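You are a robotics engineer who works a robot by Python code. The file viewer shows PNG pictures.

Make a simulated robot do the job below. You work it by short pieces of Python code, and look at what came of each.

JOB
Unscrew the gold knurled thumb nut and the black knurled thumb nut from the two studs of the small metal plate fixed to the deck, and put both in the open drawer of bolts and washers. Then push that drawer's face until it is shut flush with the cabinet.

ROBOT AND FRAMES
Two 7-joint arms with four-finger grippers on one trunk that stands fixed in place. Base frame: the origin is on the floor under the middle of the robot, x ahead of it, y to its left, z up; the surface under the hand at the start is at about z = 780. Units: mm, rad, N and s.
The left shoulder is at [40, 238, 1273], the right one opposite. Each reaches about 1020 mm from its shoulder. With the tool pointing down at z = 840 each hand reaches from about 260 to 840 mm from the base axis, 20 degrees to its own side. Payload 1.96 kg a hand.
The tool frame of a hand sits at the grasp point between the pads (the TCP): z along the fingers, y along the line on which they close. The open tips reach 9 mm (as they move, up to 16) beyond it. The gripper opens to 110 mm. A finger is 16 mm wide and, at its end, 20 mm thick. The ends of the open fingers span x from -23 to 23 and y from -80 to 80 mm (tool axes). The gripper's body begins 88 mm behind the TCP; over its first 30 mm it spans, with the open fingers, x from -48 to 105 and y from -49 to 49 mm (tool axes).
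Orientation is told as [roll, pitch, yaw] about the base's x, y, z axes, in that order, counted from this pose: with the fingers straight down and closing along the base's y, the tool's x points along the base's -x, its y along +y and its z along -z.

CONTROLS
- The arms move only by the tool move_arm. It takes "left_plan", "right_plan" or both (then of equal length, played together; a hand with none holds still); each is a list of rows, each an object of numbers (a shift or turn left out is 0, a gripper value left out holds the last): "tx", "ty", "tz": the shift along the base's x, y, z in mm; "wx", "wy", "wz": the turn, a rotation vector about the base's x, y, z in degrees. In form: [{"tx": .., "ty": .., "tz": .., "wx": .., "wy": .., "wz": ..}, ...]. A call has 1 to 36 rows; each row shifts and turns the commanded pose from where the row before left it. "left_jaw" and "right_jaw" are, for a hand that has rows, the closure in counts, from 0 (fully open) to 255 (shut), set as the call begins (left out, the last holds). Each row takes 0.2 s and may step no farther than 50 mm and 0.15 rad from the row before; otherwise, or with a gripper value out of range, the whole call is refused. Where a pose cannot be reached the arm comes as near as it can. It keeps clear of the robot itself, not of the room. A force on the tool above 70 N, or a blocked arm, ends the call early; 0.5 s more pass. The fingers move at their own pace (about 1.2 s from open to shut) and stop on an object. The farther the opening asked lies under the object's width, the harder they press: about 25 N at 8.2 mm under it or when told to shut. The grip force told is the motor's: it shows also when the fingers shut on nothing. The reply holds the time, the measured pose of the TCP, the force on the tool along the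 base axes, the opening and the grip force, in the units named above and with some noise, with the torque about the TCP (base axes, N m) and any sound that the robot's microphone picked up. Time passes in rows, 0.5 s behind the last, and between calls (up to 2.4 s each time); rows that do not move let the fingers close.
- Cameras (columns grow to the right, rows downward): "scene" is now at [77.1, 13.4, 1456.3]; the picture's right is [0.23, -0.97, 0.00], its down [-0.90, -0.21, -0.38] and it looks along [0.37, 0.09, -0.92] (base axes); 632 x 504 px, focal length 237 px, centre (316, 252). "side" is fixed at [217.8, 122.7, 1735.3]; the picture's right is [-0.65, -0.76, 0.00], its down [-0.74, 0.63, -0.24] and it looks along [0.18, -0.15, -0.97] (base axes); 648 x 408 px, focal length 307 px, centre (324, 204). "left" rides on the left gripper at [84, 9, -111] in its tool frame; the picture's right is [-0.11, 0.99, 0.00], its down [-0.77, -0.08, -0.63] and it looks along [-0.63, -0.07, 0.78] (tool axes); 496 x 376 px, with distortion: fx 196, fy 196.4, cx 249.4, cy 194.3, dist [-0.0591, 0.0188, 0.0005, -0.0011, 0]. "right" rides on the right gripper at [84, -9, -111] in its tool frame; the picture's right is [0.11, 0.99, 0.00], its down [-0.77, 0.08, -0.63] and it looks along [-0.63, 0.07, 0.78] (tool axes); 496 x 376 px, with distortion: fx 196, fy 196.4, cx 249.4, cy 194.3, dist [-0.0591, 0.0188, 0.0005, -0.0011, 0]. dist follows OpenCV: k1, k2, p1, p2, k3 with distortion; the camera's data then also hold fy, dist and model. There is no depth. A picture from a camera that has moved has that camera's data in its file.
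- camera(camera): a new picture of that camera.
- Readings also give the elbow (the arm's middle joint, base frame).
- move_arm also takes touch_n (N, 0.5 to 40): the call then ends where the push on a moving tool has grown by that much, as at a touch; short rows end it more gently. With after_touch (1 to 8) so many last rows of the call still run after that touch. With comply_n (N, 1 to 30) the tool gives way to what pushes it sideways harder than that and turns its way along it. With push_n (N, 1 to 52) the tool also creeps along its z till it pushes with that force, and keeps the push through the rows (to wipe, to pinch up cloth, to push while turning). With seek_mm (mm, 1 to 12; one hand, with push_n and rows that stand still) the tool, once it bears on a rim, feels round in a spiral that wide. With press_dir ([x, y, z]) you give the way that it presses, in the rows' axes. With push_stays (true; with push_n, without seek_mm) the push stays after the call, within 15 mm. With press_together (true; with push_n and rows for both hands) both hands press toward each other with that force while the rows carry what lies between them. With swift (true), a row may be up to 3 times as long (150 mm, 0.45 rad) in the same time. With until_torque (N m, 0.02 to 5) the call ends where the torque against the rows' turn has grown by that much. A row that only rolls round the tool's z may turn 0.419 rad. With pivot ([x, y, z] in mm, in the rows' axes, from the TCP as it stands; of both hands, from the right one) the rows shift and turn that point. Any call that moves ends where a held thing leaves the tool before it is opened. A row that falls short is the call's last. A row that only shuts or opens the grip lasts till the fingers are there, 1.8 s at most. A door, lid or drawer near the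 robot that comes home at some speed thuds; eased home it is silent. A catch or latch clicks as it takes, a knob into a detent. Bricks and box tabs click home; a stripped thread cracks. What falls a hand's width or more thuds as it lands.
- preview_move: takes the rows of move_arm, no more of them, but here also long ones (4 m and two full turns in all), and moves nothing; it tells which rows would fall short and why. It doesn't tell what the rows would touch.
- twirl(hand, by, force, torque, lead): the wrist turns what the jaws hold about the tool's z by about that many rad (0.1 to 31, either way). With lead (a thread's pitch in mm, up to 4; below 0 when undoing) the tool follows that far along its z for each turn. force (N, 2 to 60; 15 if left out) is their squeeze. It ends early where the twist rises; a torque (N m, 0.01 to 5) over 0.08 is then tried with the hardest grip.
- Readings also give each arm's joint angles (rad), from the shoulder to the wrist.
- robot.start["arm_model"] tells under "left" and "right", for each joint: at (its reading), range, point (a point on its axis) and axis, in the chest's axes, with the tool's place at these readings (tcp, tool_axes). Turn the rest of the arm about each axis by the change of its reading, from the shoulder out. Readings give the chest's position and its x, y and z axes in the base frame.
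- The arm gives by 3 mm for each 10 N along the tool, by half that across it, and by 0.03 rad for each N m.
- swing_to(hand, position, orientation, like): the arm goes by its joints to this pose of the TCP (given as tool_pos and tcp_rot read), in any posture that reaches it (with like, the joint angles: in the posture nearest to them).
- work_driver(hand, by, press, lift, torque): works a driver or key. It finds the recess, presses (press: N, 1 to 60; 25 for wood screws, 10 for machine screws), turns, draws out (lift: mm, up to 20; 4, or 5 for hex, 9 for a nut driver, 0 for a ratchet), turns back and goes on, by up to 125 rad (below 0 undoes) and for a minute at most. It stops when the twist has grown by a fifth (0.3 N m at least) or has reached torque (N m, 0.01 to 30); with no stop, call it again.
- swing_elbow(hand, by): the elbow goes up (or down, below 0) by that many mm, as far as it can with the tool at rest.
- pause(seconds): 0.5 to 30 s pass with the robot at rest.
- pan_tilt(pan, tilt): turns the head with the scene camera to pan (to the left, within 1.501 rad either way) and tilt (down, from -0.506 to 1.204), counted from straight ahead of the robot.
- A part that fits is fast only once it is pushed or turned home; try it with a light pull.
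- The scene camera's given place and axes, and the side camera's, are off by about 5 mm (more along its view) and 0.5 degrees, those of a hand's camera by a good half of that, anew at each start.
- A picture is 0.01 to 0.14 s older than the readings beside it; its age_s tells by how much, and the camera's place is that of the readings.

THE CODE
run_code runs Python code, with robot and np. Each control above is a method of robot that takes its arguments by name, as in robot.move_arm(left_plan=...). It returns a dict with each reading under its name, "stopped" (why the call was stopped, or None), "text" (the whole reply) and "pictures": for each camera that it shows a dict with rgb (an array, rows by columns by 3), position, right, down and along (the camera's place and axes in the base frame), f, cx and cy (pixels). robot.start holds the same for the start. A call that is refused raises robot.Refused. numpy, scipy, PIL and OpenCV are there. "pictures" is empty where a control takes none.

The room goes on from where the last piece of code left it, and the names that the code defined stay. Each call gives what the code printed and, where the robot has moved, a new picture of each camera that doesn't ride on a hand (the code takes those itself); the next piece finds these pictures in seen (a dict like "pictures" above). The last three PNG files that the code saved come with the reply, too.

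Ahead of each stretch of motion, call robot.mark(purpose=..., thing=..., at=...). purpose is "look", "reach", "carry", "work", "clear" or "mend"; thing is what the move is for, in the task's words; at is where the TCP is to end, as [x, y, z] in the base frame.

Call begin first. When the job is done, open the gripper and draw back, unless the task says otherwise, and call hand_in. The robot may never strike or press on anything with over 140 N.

Request:
begin()

```text
The code runs in /workdir/runs/start0.
time: 0.0
left_tool_pos: [573.8, 213.6, 1070.5]
left_tcp_rot: [0.001, 0.0, 0.001]
left_force: [0.3, 0.1, -0.3]
left_moment: [-0.01, 0.03, 0.01]
left_grip_width: 110.1
left_grip_force: 0.1
left_joint angles: [1.473, 0.716, -1.358, 1.84, 2.283, -2.15, 1.861]
left_elbow: [394.3, 506.3, 1243.9]
right_tool_pos: [494.1, -183.8, 1056.2]
right_tcp_rot: [0.0, 0.001, 0.0]
right_force: [0.5, 0.0, -0.9]
right_moment: [0.01, -0.01, -0.02]
right_grip_width: 109.9
right_grip_force: 0.1
right_joint angles: [1.539, 0.74, -1.496, 2.096, -2.224, 1.995, -2.445]
right_elbow: [388.8, -513.8, 1265.0]
chest position: [0.4, 0.2, 1273.6]
chest axes: [[1.0, 0.0, 0.0], [0.0, 1.0, 0.0], [0.0, 0.0, 1.0]]
head pan, tilt: [0.23, 1.18]
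at 0 s; pictures: scene, side
```

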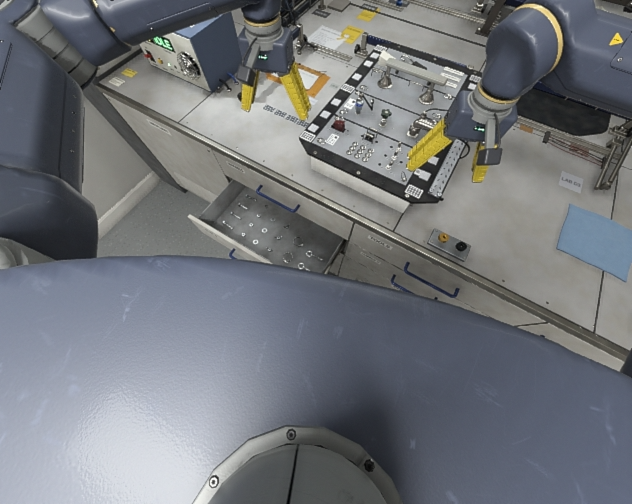

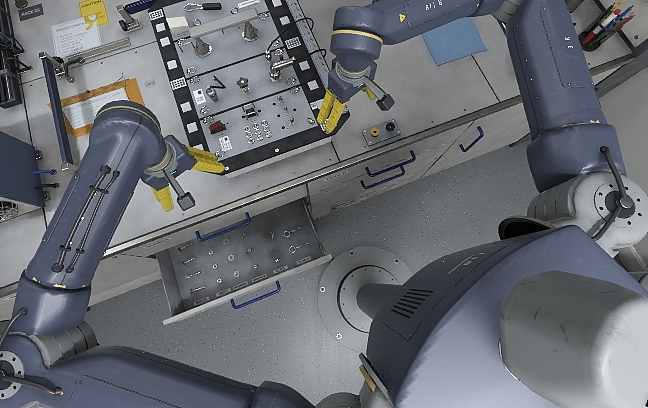

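```python
import cv2, json
from PIL import Image
print(robot.start.keys())
for k,v in robot.start['pictures'].items():
    print(k,{a:b for a,b in v.items() if a!='rgb'})
print(robot.start['arm_model'])
def save(p,name,crop=None,s=1):
    im=p['rgb'] if isinstance(p,dict) else p
    im=np.asarray(im).astype(np.uint8)
    if crop: im=im[crop[1]:crop[3],crop[0]:crop[2]]
    im=cv2.resize(im,None,fx=s,fy=s,interpolation=cv2.INTER_CUBIC)
    Image.fromarray(im).save(name)
P0=robot.start['pictures']
r=robot.camera(camera='right'); print(r['text']); R0=r['pictures']['right']
r=robot.camera(camera='left'); L0=r['pictures']['left']
print({a:b for a,b in R0.items() if a!='rgb'})
save(R0,'r.png',s=2); save(L0,'l.png',s=2); save(P0['side'],'s.png',s=2)
```

```text
dict_keys(['stopped', 'text', 'time', 'left_tool_pos', 'left_tcp_rot', 'left_force', 'left_moment', 'left_grip_width', 'left_grip_force', 'left_joint angles', 'left_elbow', 'right_tool_pos', 'right_tcp_rot', 'right_force', 'right_moment', 'right_grip_width', 'right_grip_force', 'right_joint angles', 'right_elbow', 'chest position', 'chest axes', 'head pan, tilt', 'pictures', 'arm_model'])
scene {'position': array([  77.1,   13.4, 1456.3]), 'right': array([ 0.2283, -0.9736,  0.    ]), 'down': array([-0.9004, -0.2112, -0.3803]), 'along': array([ 0.3703,  0.0868, -0.9248]), 'f': 237.3, 'cx': 316.0, 'cy': 252.0, 'age_s': 0.037}
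right {'position': array([ 411.2, -192.7, 1167.9]), 'right': array([-1.077e-01,  9.942e-01, -5.000e-04]), 'down': array([0.7731, 0.084 , 0.6288]), 'along': array([ 0.6251,  0.0673, -0.7776]), 'f': 196.0, 'cx': 249.4, 'cy': 194.3, 'fy': 196.4, 'dist': array([-0.0591,  0.0188,  0.0005, -0.0011,  0.    ]), 'model': 'radial', 'age_s': 0.042}
left {'position': array([ 491.4,  223.7, 1183.6]), 'right': array([ 0.106 ,  0.9944, -0.0019]), 'down': array([ 0.7726, -0.0811,  0.6297]), 'along': array([ 0.6259, -0.0682, -0.7769]), 'f': 196.0, 'cx': 249.4, 'cy': 194.3, 'fy': 196.4, 'dist': array([-0.0591,  0.0188,  0.0005, -0.0011,  0.    ]), 'model': 'radial', 'age_s': 0.021}
side {'position': array([ 217.8,  122.7, 1735.3]), 'right': array([-0.6453, -0.7639,  0.    ]), 'down': array([-0.7417,  0.6265, -0.2394]), 'along': array([ 0.1829, -0.1545, -0.9709]), 'f': 307.1, 'cx': 324.0, 'cy': 204.0, 'age_s': 0.093}
{'left': {'at': [1.47219, 0.71506, -1.35856, 1.83993, 2.28359, -2.15007, 1.86104], 'range': [[-1.15192, 2.96706], [-0.40143, 2.56563], [-2.56563, 2.56563], [0.03491, 2.51327], [-2.86234, 2.86234], [-2.86234, 2.86234], [-3.00197, 3.00197]], 'point': [[40.0, 161.1, 0.0], [40.0, 238.3, 0.0], [139.8, 325.4, -9.9], [394.3, 504.0, -28.0], [471.9, 421.1, -11.4], [573.5, 214.2, 26.2], [573.5, 214.1, -28.8]], 'axis': [[0.0, -1.0, 0.0], [0.0984, 0.0, 0.9951], [-0.7514, -0.6556, 0.0743], [0.0413, -0.159, -0.9864], [-0.4351, 0.8859, -0.161], [-0.8302, 0.2476, 0.4995], [-0.0007, 0.0005, 1.0]], 'slides': [False, False, False, False, False, False, False], 'tcp': [573.7, 214.0, -201.6], 'tool_axes': [[-1.0, -0.0006, -0.0007], [-0.0006, 1.0, -0.0005], [0.0007, -0.0005, -1.0]]}, 'right': {'at': [1.53921, 0.73967, -1.49487, 2.09597, -2.22303, 1.99543, -2.44521], 'range': [[-1.15192, 2.96706], [-0.40143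, 2.56563], [-2.56563, 2.56563], [0.03491, 2.51327], [-2.86234, 2.86234], [-2.86234, 2.86234], [-3.00197, 3.00197]], 'point': [[40.0, -161.1, 0.0], [40.0, -238.3, 0.0], [138.0, -327.8, -3.1], [389.0, -512.2, -8.5], [444.7, -412.1, -1.8], [494.5, -184.3, 11.9], [494.5, -184.3, -43.1]], 'axis': [[0.0, -1.0, 0.0], [-0.0316, 0.0, -0.9995], [0.7383, -0.6741, -0.0234], [-0.0195, -0.056, 0.9982], [0.2132, 0.9752, 0.0589], [-0.5554, 0.6644, -0.5001], [0.0, 0.0001, -1.0]], 'slides': [False, False, False, False, False, False, False], 'tcp': [494.5, -184.3, -215.9], 'tool_axes': [[-1.0, 0.0002, 0.0], [0.0002, 1.0, 0.0001], [0.0, 0.0001, -1.0]]}}
taken
{'position': array([ 411.2, -192.7, 1167.9]), 'right': array([-1.077e-01,  9.942e-01, -5.000e-04]), 'down': array([0.7731, 0.084 , 0.6288]), 'along': array([ 0.6251,  0.0673, -0.7776]), 'f': 196.0, 'cx': 249.4, 'cy': 194.3, 'fy': 196.4, 'dist': array([-0.0591,  0.0188,  0.0005, -0.0011,  0.    ]), 'model': 'radial', 'age_s': 0.042}
at 0 s; pictures: r.png, l.png, s.png
```

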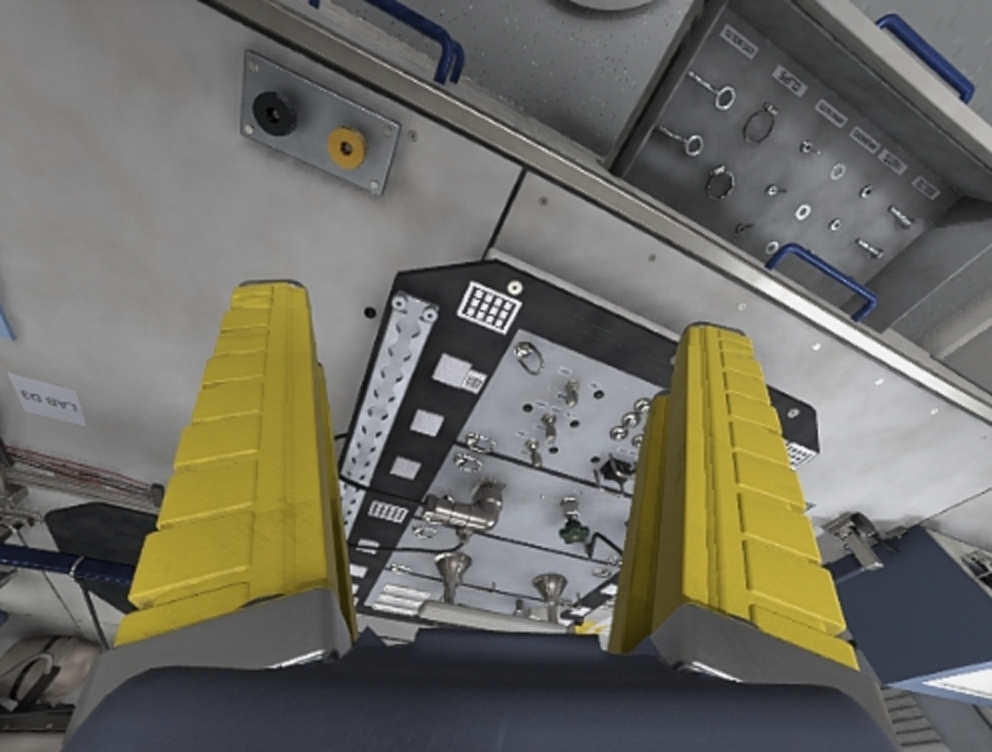

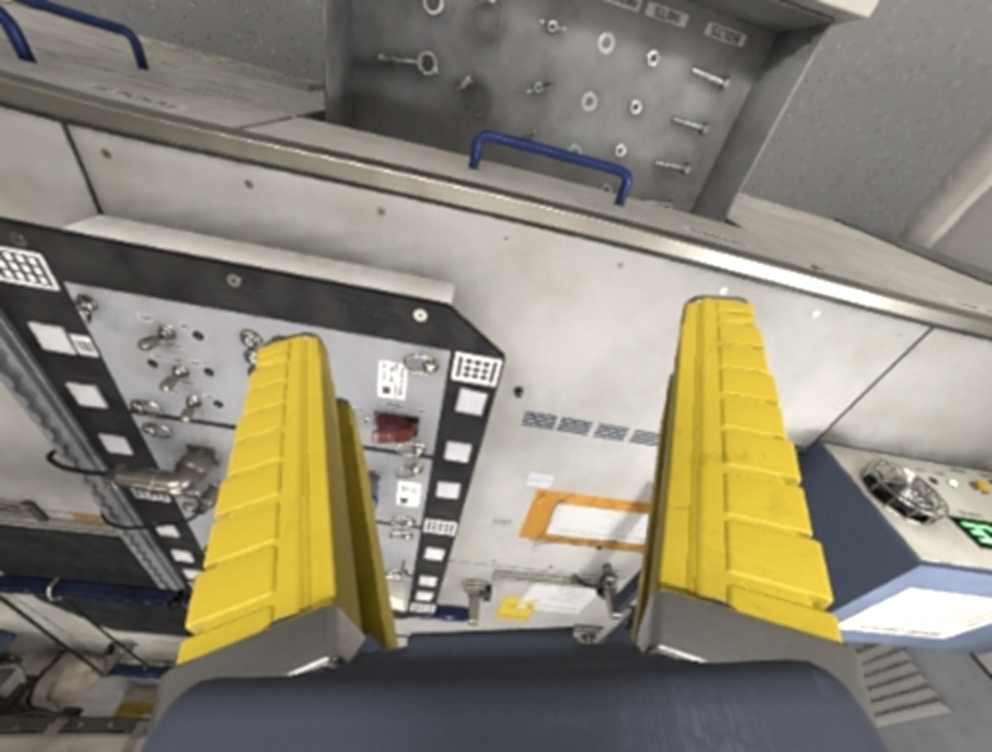

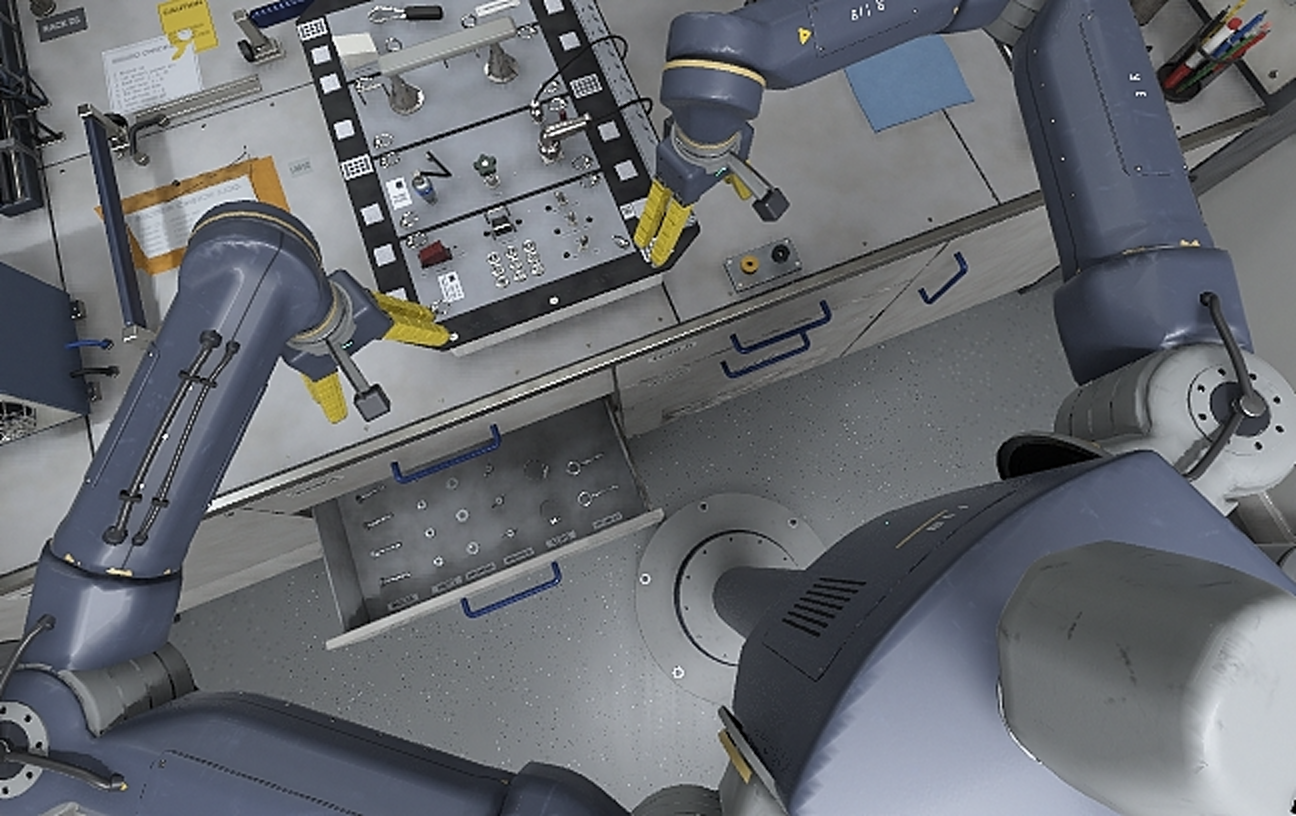

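```python
def ray(p,u,v):
    if 'dist' in p:
        K=np.array([[p['f'],0,p['cx']],[0,p['fy'],p['cy']],[0,0,1]])
        x,y=cv2.undistortPoints(np.array([[[u,v]]],float),K,np.array(p['dist'])).ravel()
    else:
        x=(u-p['cx'])/p['f']; y=(v-p['cy'])/p['f']
    d=x*np.array(p['right'])+y*np.array(p['down'])+np.array(p['along'])
    return np.array(p['position'],float),d/np.linalg.norm(d)
def atz(p,u,v,z):
    o,d=ray(p,u,v); return o+d*(z-o[2])/d[2]
def tri(*obs):
    A=np.zeros((3,3));b=np.zeros(3);rs=[]
    for p,u,v in obs:
        o,d=ray(p,u,v);M=np.eye(3)-np.outer(d,d);A+=M;b+=M@o;rs.append((o,M))
    X=np.linalg.solve(A,b)
    return X.round(1),[round(float(np.linalg.norm(M@(X-o))),1) for o,M in rs]
def proj(p,X):
    d=np.array(X,float)-np.array(p['position'])
    c=np.array([d@np.array(p['right']),d@np.array(p['down']),d@np.array(p['along'])])
    if 'dist' in p:
        K=np.array([[p['f'],0,p['cx']],[0,p['fy'],p['cy']],[0,0,1]])
        return cv2.projectPoints(c.reshape(1,1,3),np.zeros(3),np.zeros(3),K,np.array(p['dist']))[0].ravel()
    return np.array([p['cx']+p['f']*c[0]/c[2],p['cy']+p['f']*c[1]/c[2]])
def grid(p,name,crop,s,step=10,pts=()):
    im=np.asarray(p['rgb']).astype(np.uint8)[crop[1]:crop[3],crop[0]:crop[2]]
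    im=cv2.resize(im,None,fx=s,fy=s,interpolation=cv2.INTER_CUBIC).copy()
    for u in range((crop[0]//step+1)*step,crop[2],step):
        x=int((u-crop[0]+.5)*s); cv2.line(im,(x,0),(x,8),(255,0,0),1); cv2.putText(im,str(u),(x-12,20),0,.35,(255,0,0),1)
    for v in range((crop[1]//step+1)*step,crop[3],step):
        y=int((v-crop[1]+.5)*s); cv2.line(im,(0,y),(8,y),(255,0,0),1); cv2.putText(im,str(v),(10,y+4),0,.35,(255,0,0),1)
    for u,v in pts:
        cv2.drawMarker(im,(int((u-crop[0]+.5)*s),int((v-crop[1]+.5)*s)),(0,255,0),cv2.MARKER_CROSS,9,1)
    Image.fromarray(im).save(name)
grid(P0['scene'],'a.png',(170,160,490,320),4,20)
grid(P0['side'],'b.png',(140,100,440,340),4,20)
grid(R0,'c.png',(100,10,220,110),8,10)
```

```text
at 0 s; pictures: a.png, b.png, c.png
```

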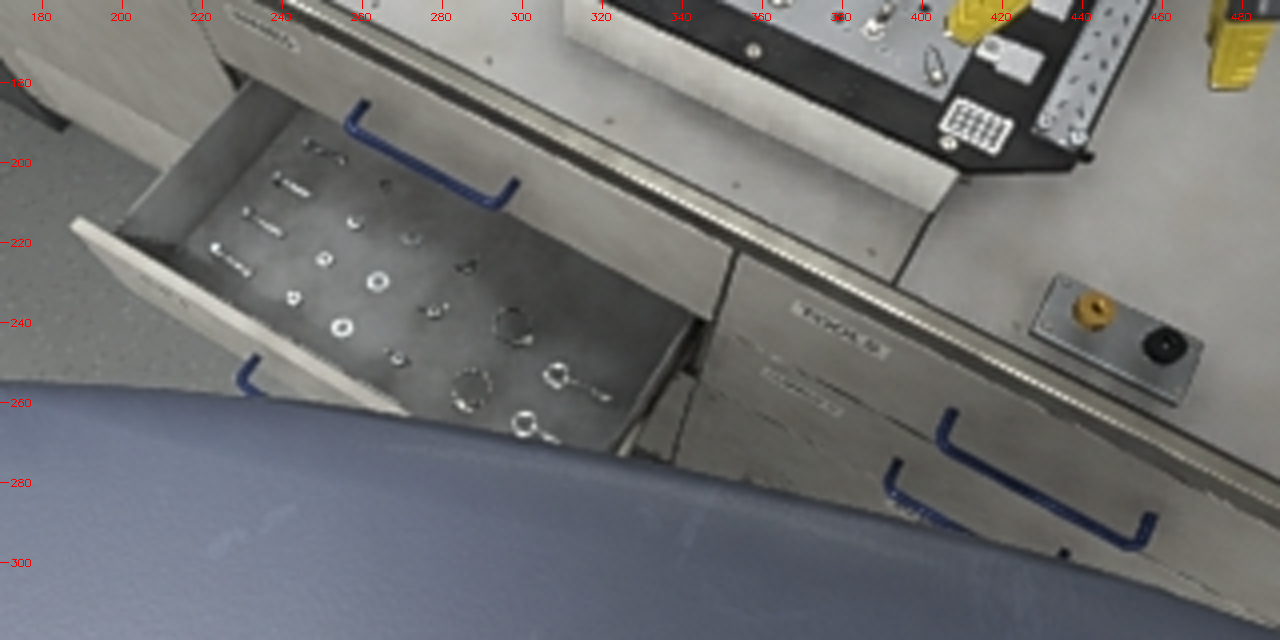

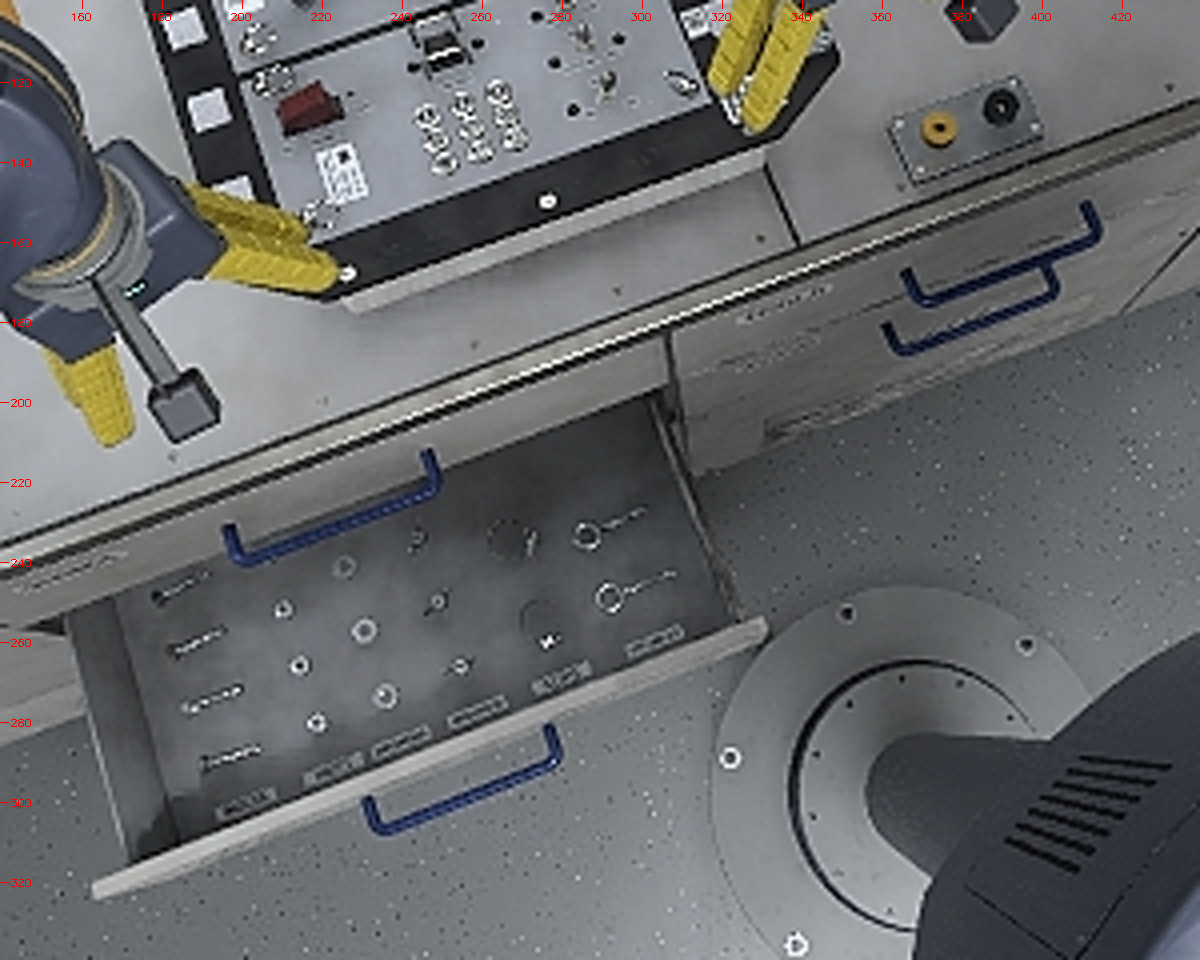

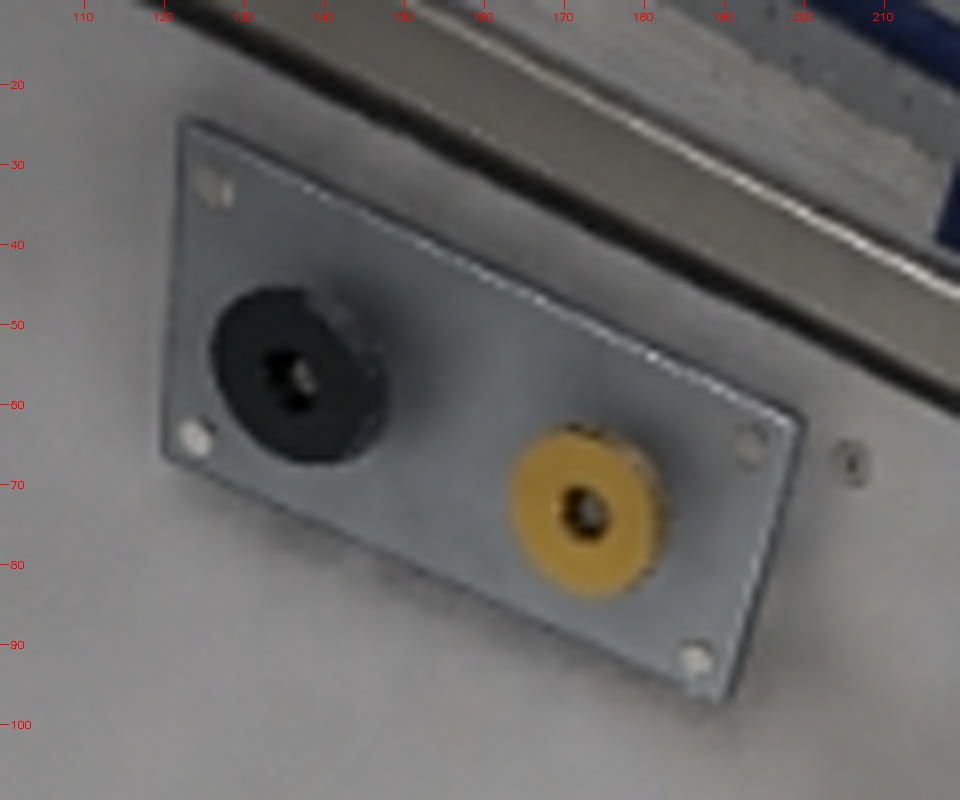

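```python
SC,SD=P0['scene'],P0['side']
a=lambda x,y:(SC,170+x/4-.5,160+y/4-.5)
b=lambda x,y:(SD,140+x/4-.5,100+y/4-.5)
c=lambda x,y:(R0,100+x/8-.5,10+y/8-.5)
rr=lambda x,y:(R0,x/2-.5,y/2-.5)
ll=lambda x,y:(L0,x/2-.5,y/2-.5)
print('gold',tri(a(1097,308),b(940,128),c(585,513)))
print('black',tri(a(1167,344),b(1002,106),c(290,378)))
print('plate c1',tri(a(1058,274),b(888,120),c(728,703)))
print('plate c2',tri(a(1028,334),b(915,186),c(803,420)))
print('plate c3',tri(a(1180,406),b(1047,135),c(185,118)))
print('plate c4',tri(a(1204,343),b(1019,73),c(163,455)))
print('upper handle L',tri(a(350,125),b(243,560),rr(873,297),ll(627,172)))
print('upper handle R',tri(a(498,206),b(436,490),rr(790,247),ll(482,135)))
print('upper handle L foot',tri(a(366,102),b(228,526),rr(856,319),ll(620,204)))
print('upper handle R foot',tri(a(516,181),b(427,452),rr(770,267),ll(474,167)))
print('drawer face top L',tri(a(76,222),b(95,889),ll(872,12)))
print('drawer handle L',tri(a(241,383),b(381,830),rr(970,88)))
print('drawer handle L foot',tri(a(258,356),b(368,798),rr(964,102)))
print('drawer handle R',tri(b(557,764),rr(892,18)))
print('eye1',tri(a(557,375),b(586,535),rr(694,145),ll(428,63)))
print('eye2',tri(a(525,423),b(609,598),rr(725,97)))
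print('washer',tri(a(377,281),b(364,631),rr(802,212),ll(590,101)))
print('washer2',tri(a(342,327),b(385,696),rr(838,171),ll(606,42)))
print('nut',tri(a(293,298),b(317,722),rr(867,191),ll(654,58)))
print('seam at edge',tri(a(893,286),b(800,246),rr(524,170),ll(66,124)))
for q in [(0,545),(400,395),(800,246),(1200,100)]:
    print(atz(*b(*q),780).round())
```

```text
gold (array([ 467.2, -298.8,  821.9]), [12.5, 5.7, 7.7])
black (array([ 448.2, -348.3,  826.1]), [13.0, 5.8, 7.6])
plate c1 (array([ 507.5, -281.8,  793.6]), [13.2, 7.6, 7.5])
plate c2 (array([ 451.3, -263. ,  788.5]), [12.8, 5.6, 8.0])
plate c3 (array([ 411.5, -369. ,  804.8]), [12.6, 6.3, 6.3])
plate c4 (array([ 464.3, -384.2,  812.3]), [14.1, 8.1, 6.3])
upper handle L (array([592.1, 366.3, 671.9]), [9.9, 6.7, 7.7, 3.3])
upper handle R (array([536.8, 200.7, 673.2]), [7.2, 3.4, 3.9, 2.8])
upper handle L foot (array([625.1, 360. , 673.6]), [9.2, 6.8, 5.4, 3.7])
upper handle R foot (array([566.8, 187.8, 675.6]), [9.9, 5.7, 6.0, 3.5])
drawer face top L (array([470.4, 652.2, 585.7]), [7.6, 5.1, 2.8])
drawer handle L (array([352.2, 446.1, 519.1]), [7.7, 6.8, 9.4])
drawer handle L foot (array([374.5, 427.6, 547.7]), [7.1, 11.2, 16.1])
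drawer handle R (array([296.4, 278.6, 526.4]), [1.9, 1.9])
eye1 (array([458.8, 125.1, 465.9]), [11.6, 5.2, 8.3, 2.7])
eye2 (array([394.3, 148.2, 462.4]), [10.1, 4.6, 8.9])
washer (array([530.1, 361.4, 456.8]), [12.1, 5.2, 6.3, 4.4])
washer2 (array([462.2, 381.6, 460.8]), [11.2, 5.2, 6.7, 4.5])
nut (array([485.3, 450.6, 460.5]), [10.2, 6.3, 6.7, 3.0])
seam at edge (array([ 475.9, -158.6,  778.1]), [12.4, 5.3, 6.8, 2.4])
[692. 477. 780.]
[588. 166. 780.]
[ 477. -163.  780.]
[ 357. -512.  780.]
at 0 s; pictures: none, as the robot has not moved
```

```python
from scipy.optimize import least_squares
from scipy.spatial.transform import Rotation as Rot
OBS={
'gold':[a(1097,308),b(940,128),c(585,513)],
'black':[a(1167,344),b(1002,106),c(290,378)],
'ps1':[a(1066,284),b(899,125),c(695,659)],
'ps2':[a(1047,326),b(920,171),c(751,444)],
'ps3':[a(1173,392),b(1035,129),c(214,187)],
'ps4':[b(1014,84),c(197,438)],
'uhL':[a(350,125),b(243,560),rr(873,297),ll(627,172)],
'uhR':[a(498,206),b(436,490),rr(790,247),ll(482,135)],
'uhLf':[a(366,102),b(228,526),rr(856,319),ll(620,204)],
'uhRf':[a(516,181),b(427,452),rr(770,267),ll(474,167)],
'faceL':[a(76,222),b(95,889),ll(872,12)],
'dhL':[a(241,383),b(381,830),rr(970,88)],
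'dhR':[b(557,764),rr(892,18)],
'eye1':[a(557,375),b(586,535),rr(694,145),ll(428,63)],
'eye2':[a(525,423),b(609,598),rr(725,97)],
'w1':[a(377,281),b(364,631),rr(802,212),ll(590,101)],
'w2':[a(342,327),b(385,696),rr(838,171),ll(606,42)],
'n1':[a(293,298),b(317,722),rr(867,191),ll(654,58)],
'n2':[a(324,259),b(300,665),rr(835,225),ll(636,106)],
'seam':[a(893,286),b(800,246),rr(524,170),ll(66,124)],
'sc1':[a(872,252),b(760,238),rr(543,201),ll(106,153)],
'sc2':[a(736,185),b(617,290),rr(652,258),ll(249,184)],
'sc3':[a(609,121),b(474,344),rr(742,306),ll(381,211)],
'sc4':[a(489,61),b(325,400),rr(816,346),ll(506,238)],
'sc0':[a(1017,326),b(901,188),c(851,464)],
'bs1':[a(949,143),rr(515,288),ll(17,238)],
'bs2':[a(753,50),b(548,201),ll(234,280)],
'bs3':[b(347,273),rr(793,412),ll(420,315)],
}
cams=[SC,SD,R0,L0]
def adj(p,d):
    q=dict(p);R=Rot.from_rotvec(d[3:]).as_matrix()
    q['position']=np.array(p['position'])+d[:3]
    for k in('right','down','along'): q[k]=R@np.array(p[k])
    return q
names=list(OBS)
X0=np.array([tri(*OBS[n])[0] for n in names])
def ci(p): return [i for i,q in enumerate(cams) if q is p][0]
def res(x):
    cs=[adj(cams[i],x[6*i:6*i+6]) for i in range(4)]
    X=x[24:].reshape(-1,3);out=[]
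    for j,n in enumerate(names):
        for p,u,v in OBS[n]:
            out+=list((proj(cs[ci(p)],X[j])-[u,v])/0.4)
    for i,(s,t) in enumerate([(6,.009),(6,.009),(3,.005),(3,.005)]):
        out+=list(x[6*i:6*i+3]/s)+list(x[6*i+3:6*i+6]/t)
    zs=[X[names.index(n),2] for n in('sc0','sc1','sc2','sc3','sc4','seam')]
    out+=list((np.array(zs)-np.mean(zs))/0.7)+[(np.mean(zs)-780)/6]
    return np.array(out)
s=least_squares(res,np.r_[np.zeros(24),X0.ravel()],loss='soft_l1',x_scale='jac')
print(s.cost); print(s.x[:24].reshape(4,6).round(4))
PT={n:s.x[24:].reshape(-1,3)[j] for j,n in enumerate(names)}
for n in names: print(n,PT[n].round(1))
SCa,SDa,R0a,L0a=[adj(cams[i],s.x[6*i:6*i+6]) for i in range(4)]
DC=s.x[:24].reshape(4,6).copy()
```

```text
30.28682962712
[[-3.3506e+00 -4.4229e+00  7.9545e+00 -9.0000e-03  1.6000e-03 -9.1000e-03]
 [-3.2680e-01  3.0262e+00 -4.4139e+00 -3.9000e-03  2.1000e-03  1.8000e-03]
 [ 4.1231e+00  6.6600e-02 -3.8240e-01  4.9000e-03  1.6000e-03 -1.6000e-03]
 [-1.9128e+00  1.4800e-01 -2.2060e-01 -3.3000e-03 -9.0000e-04  1.0000e-04]]
gold [ 468.2 -305.8  817.2]
black [ 450.7 -359.4  814.9]
ps1 [ 498.  -292.4  794.4]
ps2 [ 455.7 -277.3  797.1]
ps3 [ 423.3 -376.6  793.4]
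ps4 [ 465.3 -392.2  791.8]
uhL [589.9 360.  676.2]
uhR [535.8 196.5 676.7]
uhLf [622.6 353.1 680. ]
uhRf [565.5 183.3 679. ]
faceL [469.5 645.4 585.6]
dhL [350.9 436.5 528.3]
dhR [298.4 280.  529.4]
eye1 [457.6 120.6 469.1]
eye2 [392.6 142.  469.7]
w1 [528.4 354.2 463.5]
w2 [461.  374.6 467.2]
n1 [483.9 442.4 468.9]
n2 [540.6 422.7 468.6]
seam [ 475.5 -162.2  780.1]
sc1 [ 499.2 -141.8  781.6]
sc2 [539.6 -22.8 781.4]
sc3 [579.   95.7 781.5]
sc4 [618.4 214.4 781.2]
sc0 [ 459.1 -260.3  781.3]
bs1 [ 542.6 -165.6  880.6]
bs2 [594.8 -11.  880.7]
bs3 [644.7 136.2 879.6]
at 0 s; pictures: none, as the robot has not moved
```

```python
def A(o,z): 
    return atz([SCa,SDa,R0a,L0a][ci(o[0])],o[1],o[2],z).round(1)
print('board corners',A(rr(398,271),880),A(rr(492,259),880),A(rr(340,470),880))
e=PT['sc4']-PT['sc0'];e[2]=0;e/=np.linalg.norm(e); n_=np.array([e[1],-e[0],0]); print(e,n_,np.degrees(np.arctan2(n_[1],n_[0])))
cab=lambda X:np.array([np.dot(X,n_),np.dot(X,e),X[2]]).round(1)
base=lambda N,E,Z:N*n_+E*e+np.array([0,0,Z])
for k in PT: print(k,cab(PT[k]))
for z in(585,600,615):
    print(z,'face L',cab(A(b(95,889),z)),cab(A(a(76,222),z)),'face R',cab(A(b(765,627),z)),'wallR',cab(A(b(650,398),z)),cab(A(b(742,618),z)),'wallL',cab(A(b(66,615),z)),cab(A(b(128,862),z)))
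print('edge',cab(A(b(700,310),780)),cab(A(b(700,325),780)),cab(A(rr(620,192),780)),cab(A(rr(620,180),780)))
print('nut diam',np.linalg.norm(A(c(511,505),815)-A(c(660,522),815)),np.linalg.norm(A(c(575,432),815)-A(c(596,598),815)))
print('nut diam',np.linalg.norm(A(c(211,360),815)-A(c(368,395),815)))
def rows_to(cur_pos,cur_R,pos,R,n):
    d=(np.array(pos,float)-cur_pos)/n; w=np.degrees((R*cur_R.inv()).as_rotvec())/n
    return [dict(tx=d[0],ty=d[1],tz=d[2],wx=w[0],wy=w[1],wz=w[2]) for i in range(n)]
print(robot.preview_move(right_plan=[dict(tx=-27,ty=-120,tz=-180,wz=-154),dict(tz=-70),dict(wz=90),dict(tz=60)])['text'])
```

```text
board corners [ 538.5 -256.1  880. ] [ 522.  -185.7  880. ] [ 781.3 -335.4  880. ]
[0.31830713 0.94798764 0.        ] [ 0.94798764 -0.31830713  0.        ] -18.560577858660785
gold [ 541.2 -140.8  817.2]
black [ 541.7 -197.2  814.9]
ps1 [ 565.2 -118.7  794.4]
ps2 [ 520.3 -117.8  797.1]
ps3 [ 521.1 -222.2  793.4]
ps4 [ 565.9 -223.7  791.8]
uhL [444.6 529.  676.2]
uhR [445.4 356.9 676.7]
uhLf [477.8 532.9 680. ]
uhRf [477.8 353.7 679. ]
faceL [239.6 761.3 585.6]
dhL [193.7 525.5 528.3]
dhR [193.8 360.4 529.4]
eye1 [395.4 260.  469.1]
eye2 [327.  259.6 469.7]
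w1 [388.2 504.  463.5]
w2 [317.8 501.9 467.2]
n1 [317.9 573.4 468.9]
n2 [377.9 572.8 468.6]
seam [502.4  -2.4 780.1]
sc1 [518.4  24.5 781.6]
sc2 [518.8 150.2 781.4]
sc3 [518.4 275.  781.5]
sc4 [518.1 400.1 781.2]
sc0 [ 518.1 -100.7  781.3]
bs1 [567.1  15.7 880.6]
bs2 [567.4 178.9 880.7]
bs3 [567.9 334.3 879.6]
585 face L [239.  759.7 585. ] [239.5 761.7 585. ] face R [234.4 129.3 585. ] wallR [477.8 151.4 585. ] [249.8 146.1 585. ] wallL [480.9 725.1 585. ] [250.2 727.1 585. ]
600 face L [238.1 752.2 600. ] [236.6 749.2 600. ] face R [233.5 130.1 600. ] wallR [473.7 151.9 600. ] [248.8 146.6 600. ] wallL [476.8 718.  600. ] [249.1 720.  600. ]
615 face L [237.1 744.7 615. ] [233.7 736.7 615. ] face R [232.6 131.  615. ] wallR [469.6 152.3 615. ] [247.6 147.2 615. ] wallL [472.7 711.  615. ] [247.9 713.  615. ]
edge [479.3  93.7 780. ] [467.4  98.4 780. ] [481.3  85.1 780. ] [472.9  79.2 780. ]
nut diam 29.001551682625536 28.80850568842474
nut diam 28.568689154387215
every row is in reach
at 0 s; pictures: scene, side
```

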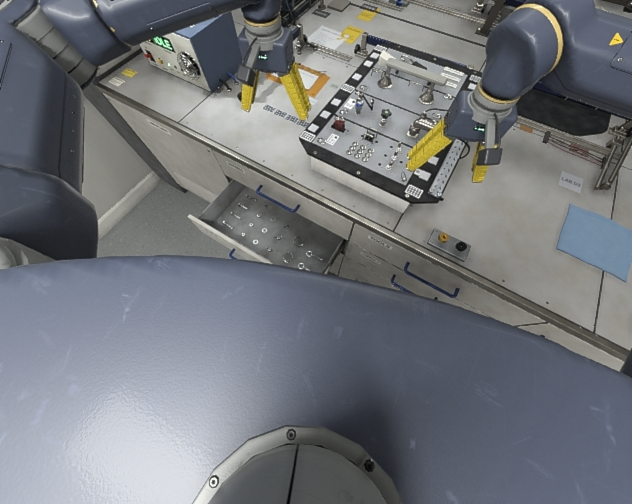

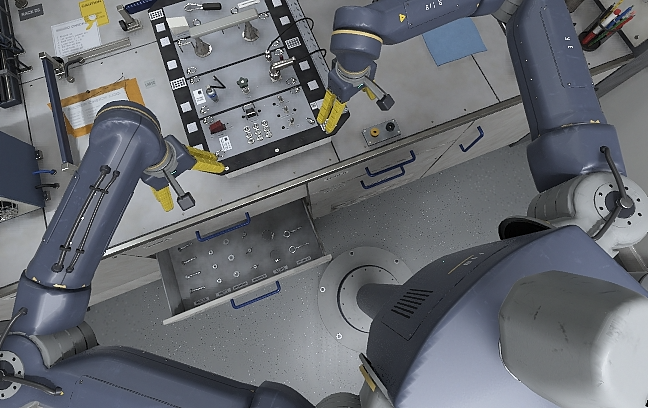

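```python
rp=np.array(robot.start['right_tool_pos']); lp=np.array(robot.start['left_tool_pos'])
def row(d,w=(0,0,0)): return dict(tx=float(d[0]),ty=float(d[1]),tz=float(d[2]),wx=float(w[0]),wy=float(w[1]),wz=float(w[2]))
g=np.array([467,-305,860.])
for N,E in[(360,215),(340,230),(360,290),(320,300)]:
    p1=base(N,E-60,850);p2=base(N,E,478)
    print(N,E,p2.round(),robot.preview_move(right_plan=[row(g-rp,(0,0,-108.6)),row(p1-g),row(p2-p1)])['text'])
for tilt in(30,45,60):
    R=Rot.from_euler('z',-18.56,degrees=True)*Rot.from_euler('y',-tilt,degrees=True)
    for E in(445,600):
        p1=base(190,E,850);p2=base(190,E,565);p3=base(470,E,565)
        print(tilt,E,robot.preview_move(left_plan=[row(p1-lp,np.degrees(R.as_rotvec())),row(p2-p1),row(p3-p2)])['text'])
```

```text
360 215 [410.  89. 478.] every row is in reach
340 230 [396. 110. 478.] every row is in reach
360 290 [434. 160. 478.] right hand would fall short: row 3 (row 3: the arm would meet the robot's body; short by 37.0 mm and 0.0 rad; no clear posture reaches the last pose from here)
320 300 [399. 183. 478.] right hand would fall short: row 3 (row 3: the arm would meet the robot's body; short by 46.0 mm and 0.0 rad; no clear posture reaches the last pose from here)
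30 445 every row is in reach
30 600 every row is in reach
45 445 left hand would fall short: row 1 (row 1: joint 4 at its end (1 is at the shoulder); short by 132.0 mm and 0.297 rad; another posture of the arm reaches the last pose)
45 600 every row is in reach
60 445 left hand would fall short: row 1, 2 (row 1: joint 4 at its end (1 is at the shoulder); short by 171.0 mm and 0.506 rad; another posture of the arm reaches the last pose)
60 600 every row is in reach
at 0 s; pictures: scene, side
```

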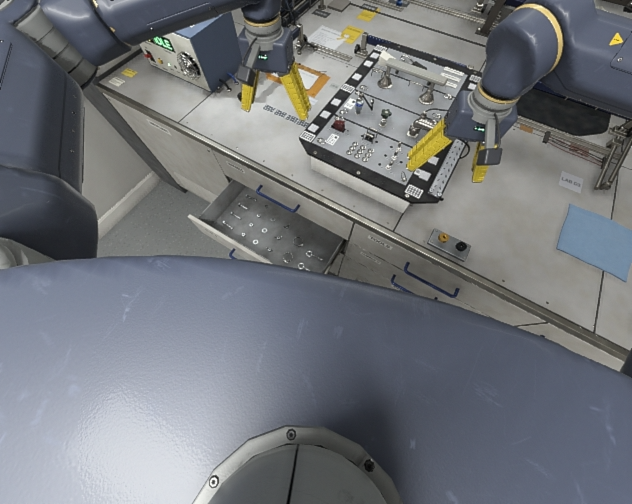

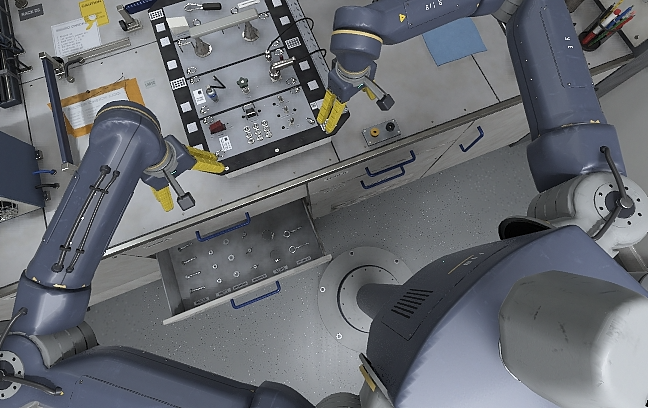

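```python
CMD={'right':[np.array([494.5,-184.3,1056.2]),Rot.identity()],'left':[lp.copy(),Rot.identity()]}
LAST=robot.start
def yawR(y): return Rot.from_euler('z',y,degrees=True)
def meas(hand,r=None):
    r=r or LAST
    return np.array(r[hand+'_tool_pos'],float),Rot.from_euler('xyz',r[hand+'_tcp_rot'])
def ease(n,k=0.25):
    t=(np.arange(n)+.5)/n; v=np.minimum(1,np.minimum(t,1-t)/k+0.15); s=np.cumsum(v); return s/s[-1]
def line(p0,R0_,p1,R1,n):
    s=np.diff(np.r_[0,ease(n)]); d=np.array(p1,float)-p0; w=np.degrees((R1*R0_.inv()).as_rotvec())
    return [row(d*k,w*k) for k in s]
def show(r,hand='right'):
    global LAST; LAST=r
    print('t',r['time'],'stopped',r['stopped'],*[f"{k}={r[hand+'_'+k]}" for k in('tool_pos','tcp_rot','force','moment','grip_width','grip_force','joint angles','elbow')])
p,R=meas('right')
tgt=[467,-305,862]
robot.mark(purpose='reach',thing='gold knurled thumb nut',at=tgt)
r=robot.move_arm(right_plan=line(p,R,tgt,yawR(-148),23),right_jaw=135);show(r)
R1=robot.camera(camera='right')['pictures']['right']
save(R1,'r.png',s=2)
print(proj(R1,PT['gold']),proj(R1,PT['black']))
```

```text
t 5.1 stopped None tool_pos=[467.8, -304.6, 863.6] tcp_rot=[-0.001, -0.005, -2.585] force=[-0.2, 1.0, 0.0] moment=[-0.01, 0.02, 0.02] grip_width=53.3 grip_force=3.1 joint angles=[0.82, 0.941, -1.1, 2.054, -2.665, 1.981, -0.208] elbow=[259.7, -577.5, 1088.9]
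[251.41589984 157.88133916] [280.87083221 196.36627506]
at 5 s; pictures: scene, side, r.png
```

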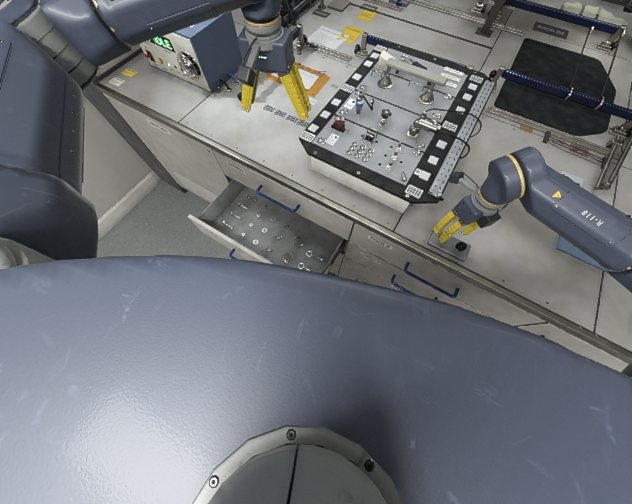

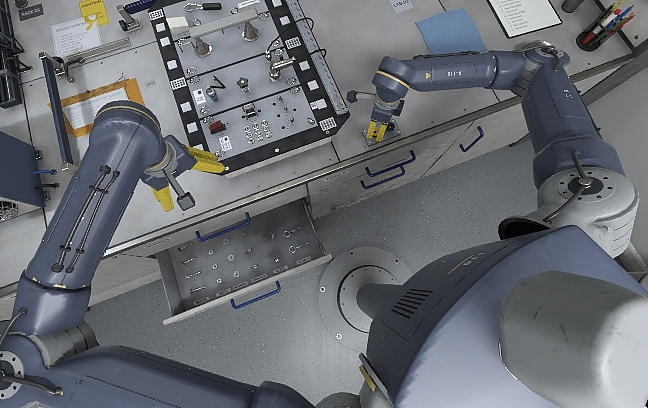

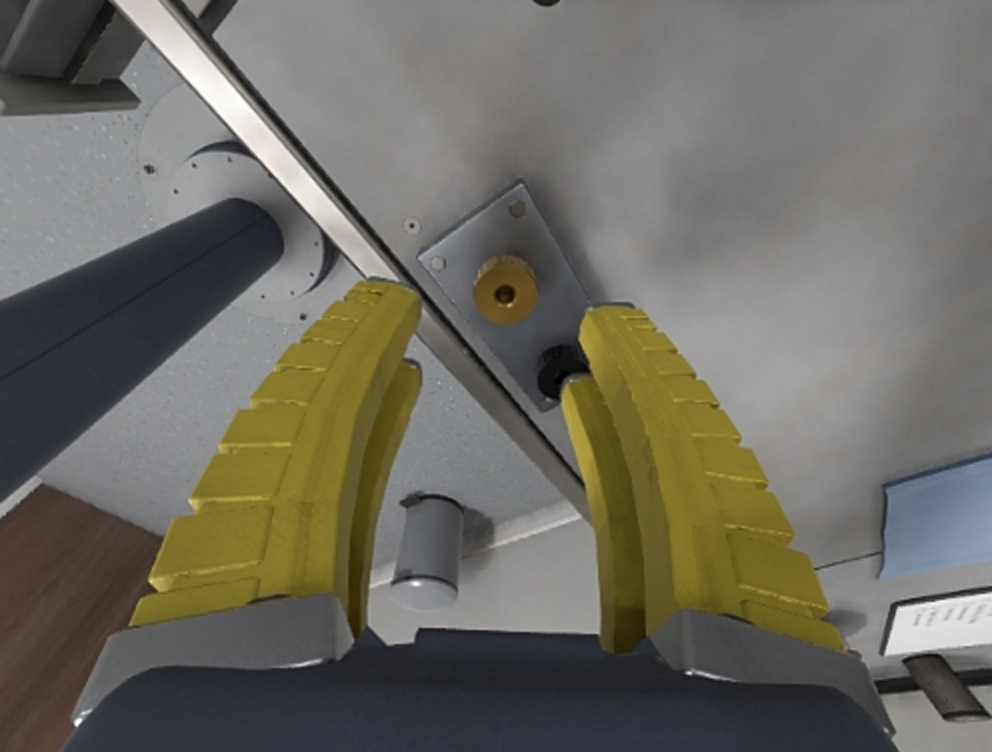

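```python
ims=[R1['rgb'].astype(float)]+[robot.camera(camera='right')['pictures']['right']['rgb'].astype(float) for i in range(2)]
R1m=dict(R1);R1m['rgb']=np.mean(ims,0)
grid(R1m,'a.png',(180,80,330,220),7,10)
grid(R0,'b.png',(150,45,220,105),14,10)
print({k:v for k,v in R1.items() if k!='rgb'})
```

```text
{'position': array([ 534.7, -251.6,  973.7]), 'right': array([ 0.6163, -0.7875, -0.001 ]), 'down': array([-0.6095, -0.4778,  0.6327]), 'along': array([-0.4987, -0.3893, -0.7744]), 'f': 196.0, 'cx': 249.4, 'cy': 194.3, 'fy': 196.4, 'dist': array([-0.0591,  0.0188,  0.0005, -0.0011,  0.    ]), 'model': 'radial', 'age_s': 0.054}
at 5 s; pictures: a.png, b.png
```

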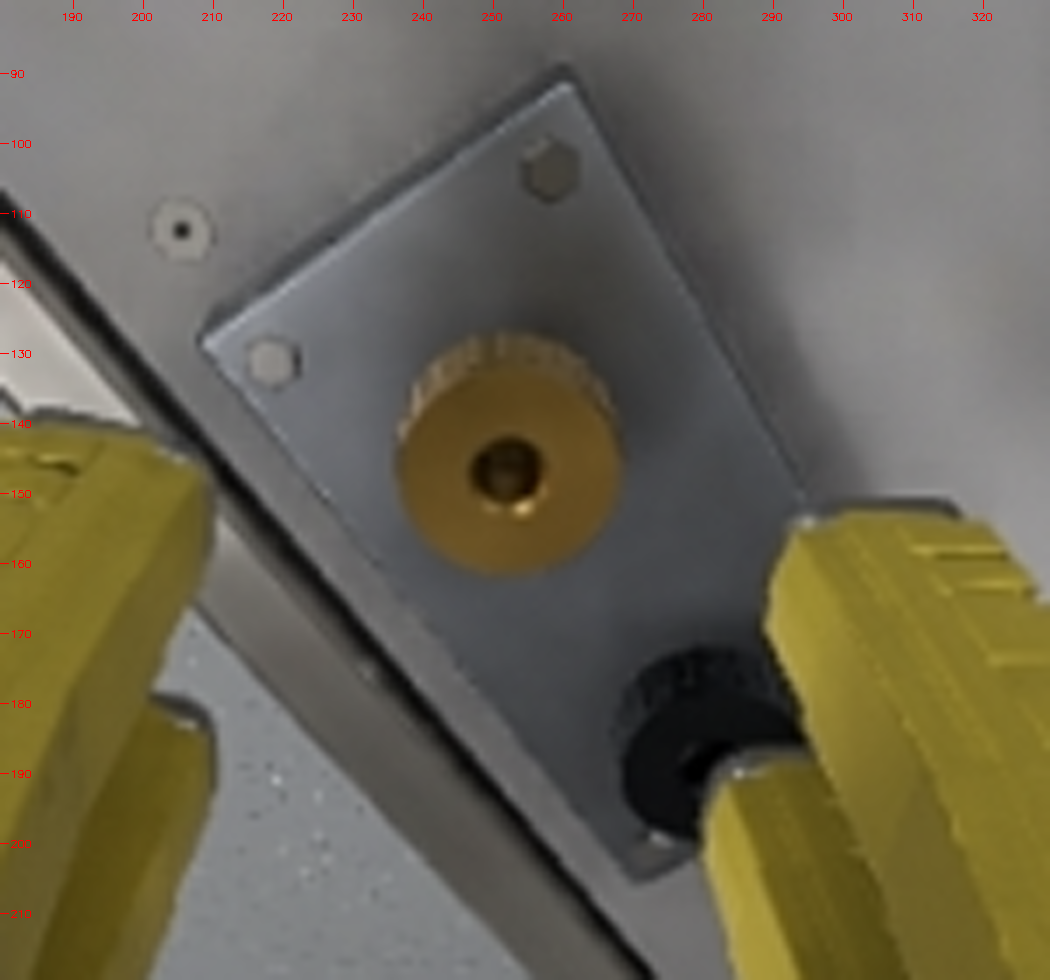

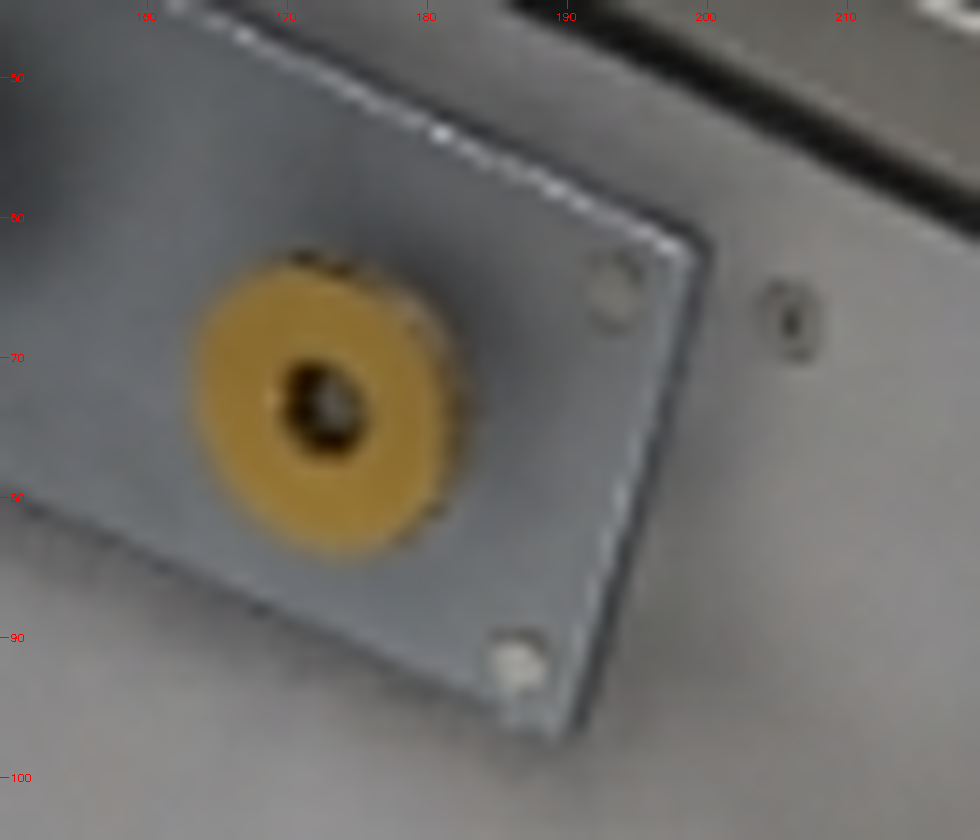

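```python
d1=lambda x,y:(R1,180+x/7-.5,80+y/7-.5)
OBS['gold'].append(d1(509,471));OBS['ps1'].append(d1(551,173));OBS['ps2'].append(d1(271,363));OBS['sc0'].append(d1(182,230))
OBS['black'].append(d1(714,770))
for n in('gold','black','ps1','ps2','sc0'): print(n,tri(OBS[n][-2],OBS[n][-1]))
def Rc(p): return np.array([p['right'],p['down'],p['along']]).T
def adjm(p,d,e_=None):
    M=Rc(p); dd=np.r_[M@d[:3],M@d[3:]]
    if e_ is not None: dd=dd+e_
    return adj(p,dd)
views=[(SC,0),(SD,1),(R0,2),(L0,3),(R1,2)]
def bundle(zprior=6):
    global PT,ADJ,MD
    names=list(OBS); X0=np.array([PT[n] if n in PT else tri(*OBS[n])[0] for n in names]); nv=len(views)
    vi=lambda p:[i for i,(q,_) in enumerate(views) if q is p][0]
    def cs_(x): return [adjm(p,x[6*m:6*m+6],x[24+6*i:30+6*i]) for i,(p,m) in enumerate(views)]
    o=24+6*nv
    def res(x):
        cs=cs_(x);X=x[o:].reshape(-1,3);out=[]
        for j,n in enumerate(names):
            for p,u,v in OBS[n]: out+=list((proj(cs[vi(p)],X[j])-[u,v])/0.4)
        for i,(s,t) in enumerate([(6,.009),(6,.009),(2.5,.005),(2.5,.005)]):
            out+=list(x[6*i:6*i+3]/s)+list(x[6*i+3:6*i+6]/t)
        for i in range(nv): out+=list(x[24+6*i:27+6*i]/.4)+list(x[27+6*i:30+6*i]/.0015)
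        zs=[X[names.index(n),2] for n in('sc0','sc1','sc2','sc3','sc4','seam')]
        out+=list((np.array(zs)-np.mean(zs))/0.7)+[(np.mean(zs)-780)/zprior]
        out+=[(X[0,2]-X[1,2])/1.5]
        return np.array(out)
    s=least_squares(res,np.r_[np.zeros(o),X0.ravel()],loss='soft_l1',x_scale='jac')
    print(s.cost);MD=s.x[:24].reshape(4,6);print(MD.round(4))
    PT={n:s.x[o:].reshape(-1,3)[j] for j,n in enumerate(names)};ADJ=cs_(s.x)
    C=np.linalg.inv(s.jac.T@s.jac);print('sd gold',np.sqrt(np.diag(C)[o:o+3]))
np.set_printoptions(suppress=True)
bundle()
for n in('gold','black','ps1','ps2','ps3','sc0','eye1','eye2','w1','faceL','uhRf'): print(n,PT[n].round(1),cab(PT[n]))
z=PT['gold'][2]
print('diam',np.linalg.norm(atz(ADJ[4],*d1(396,466)[1:],z)-atz(ADJ[4],*d1(623,466)[1:],z)))
for zz in(800,803,806,809): print(zz,atz(*d1(509,471),zz))
```

```text
gold (array([ 468.3, -310.7,  795.1]), [4.1, 4.1])
black (array([ 448.8, -368.2,  796.2]), [2.4, 2.4])
ps1 (array([ 499.2, -293.9,  777.9]), [5.0, 5.0])
ps2 (array([ 455. , -277.7,  782.6]), [5.0, 5.0])
sc0 (array([ 458.7, -258.5,  771.4]), [5.5, 5.5])
32.90504651842959
[[ 3.3381  0.0505 -7.1767 -0.0016  0.0108  0.0046]
 [-3.0939  2.4172  5.6203  0.0013  0.0025 -0.0033]
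 [ 0.3522  4.5531  4.4648  0.0005  0.0041  0.004 ]
 [ 0.3613 -0.4759 -0.3663 -0.0019 -0.0012 -0.0023]]
sd gold [0.76141682 0.88057199 3.24235856]
gold [ 471.7 -305.4  813.7] [ 544.4 -139.4  813.7]
black [ 453.4 -358.4  814.1] [ 543.9 -195.4  814.1]
ps1 [ 499.7 -290.1  796.7] [ 566.  -116.   796.7]
ps2 [ 458.3 -276.1  796.3] [ 522.3 -115.9  796.3]
ps3 [ 425.9 -375.1  793.2] [ 523.1 -220.   793.2]
sc0 [ 461.1 -258.3  782.6] [519.4 -98.1 782.6]
eye1 [459.7 121.5 471.2] [397.1 261.5 471.2]
eye2 [394.8 142.8 471.9] [328.9 261.  471.9]
w1 [530.  354.5 466.1] [389.6 504.7 466.1]
faceL [471.  644.6 587.9] [241.3 761.  587.9]
uhRf [567.1 184.  680.5] [479.1 354.9 680.5]
diam 28.46621155476166
800 [ 470.73584774 -304.87855784  800.        ]
803 [ 471.84058266 -303.95837549  803.        ]
806 [ 472.94531759 -303.03819315  806.        ]
809 [ 474.05005252 -302.1180108   809.        ]
at 5 s; pictures: none, as the robot has not moved
```

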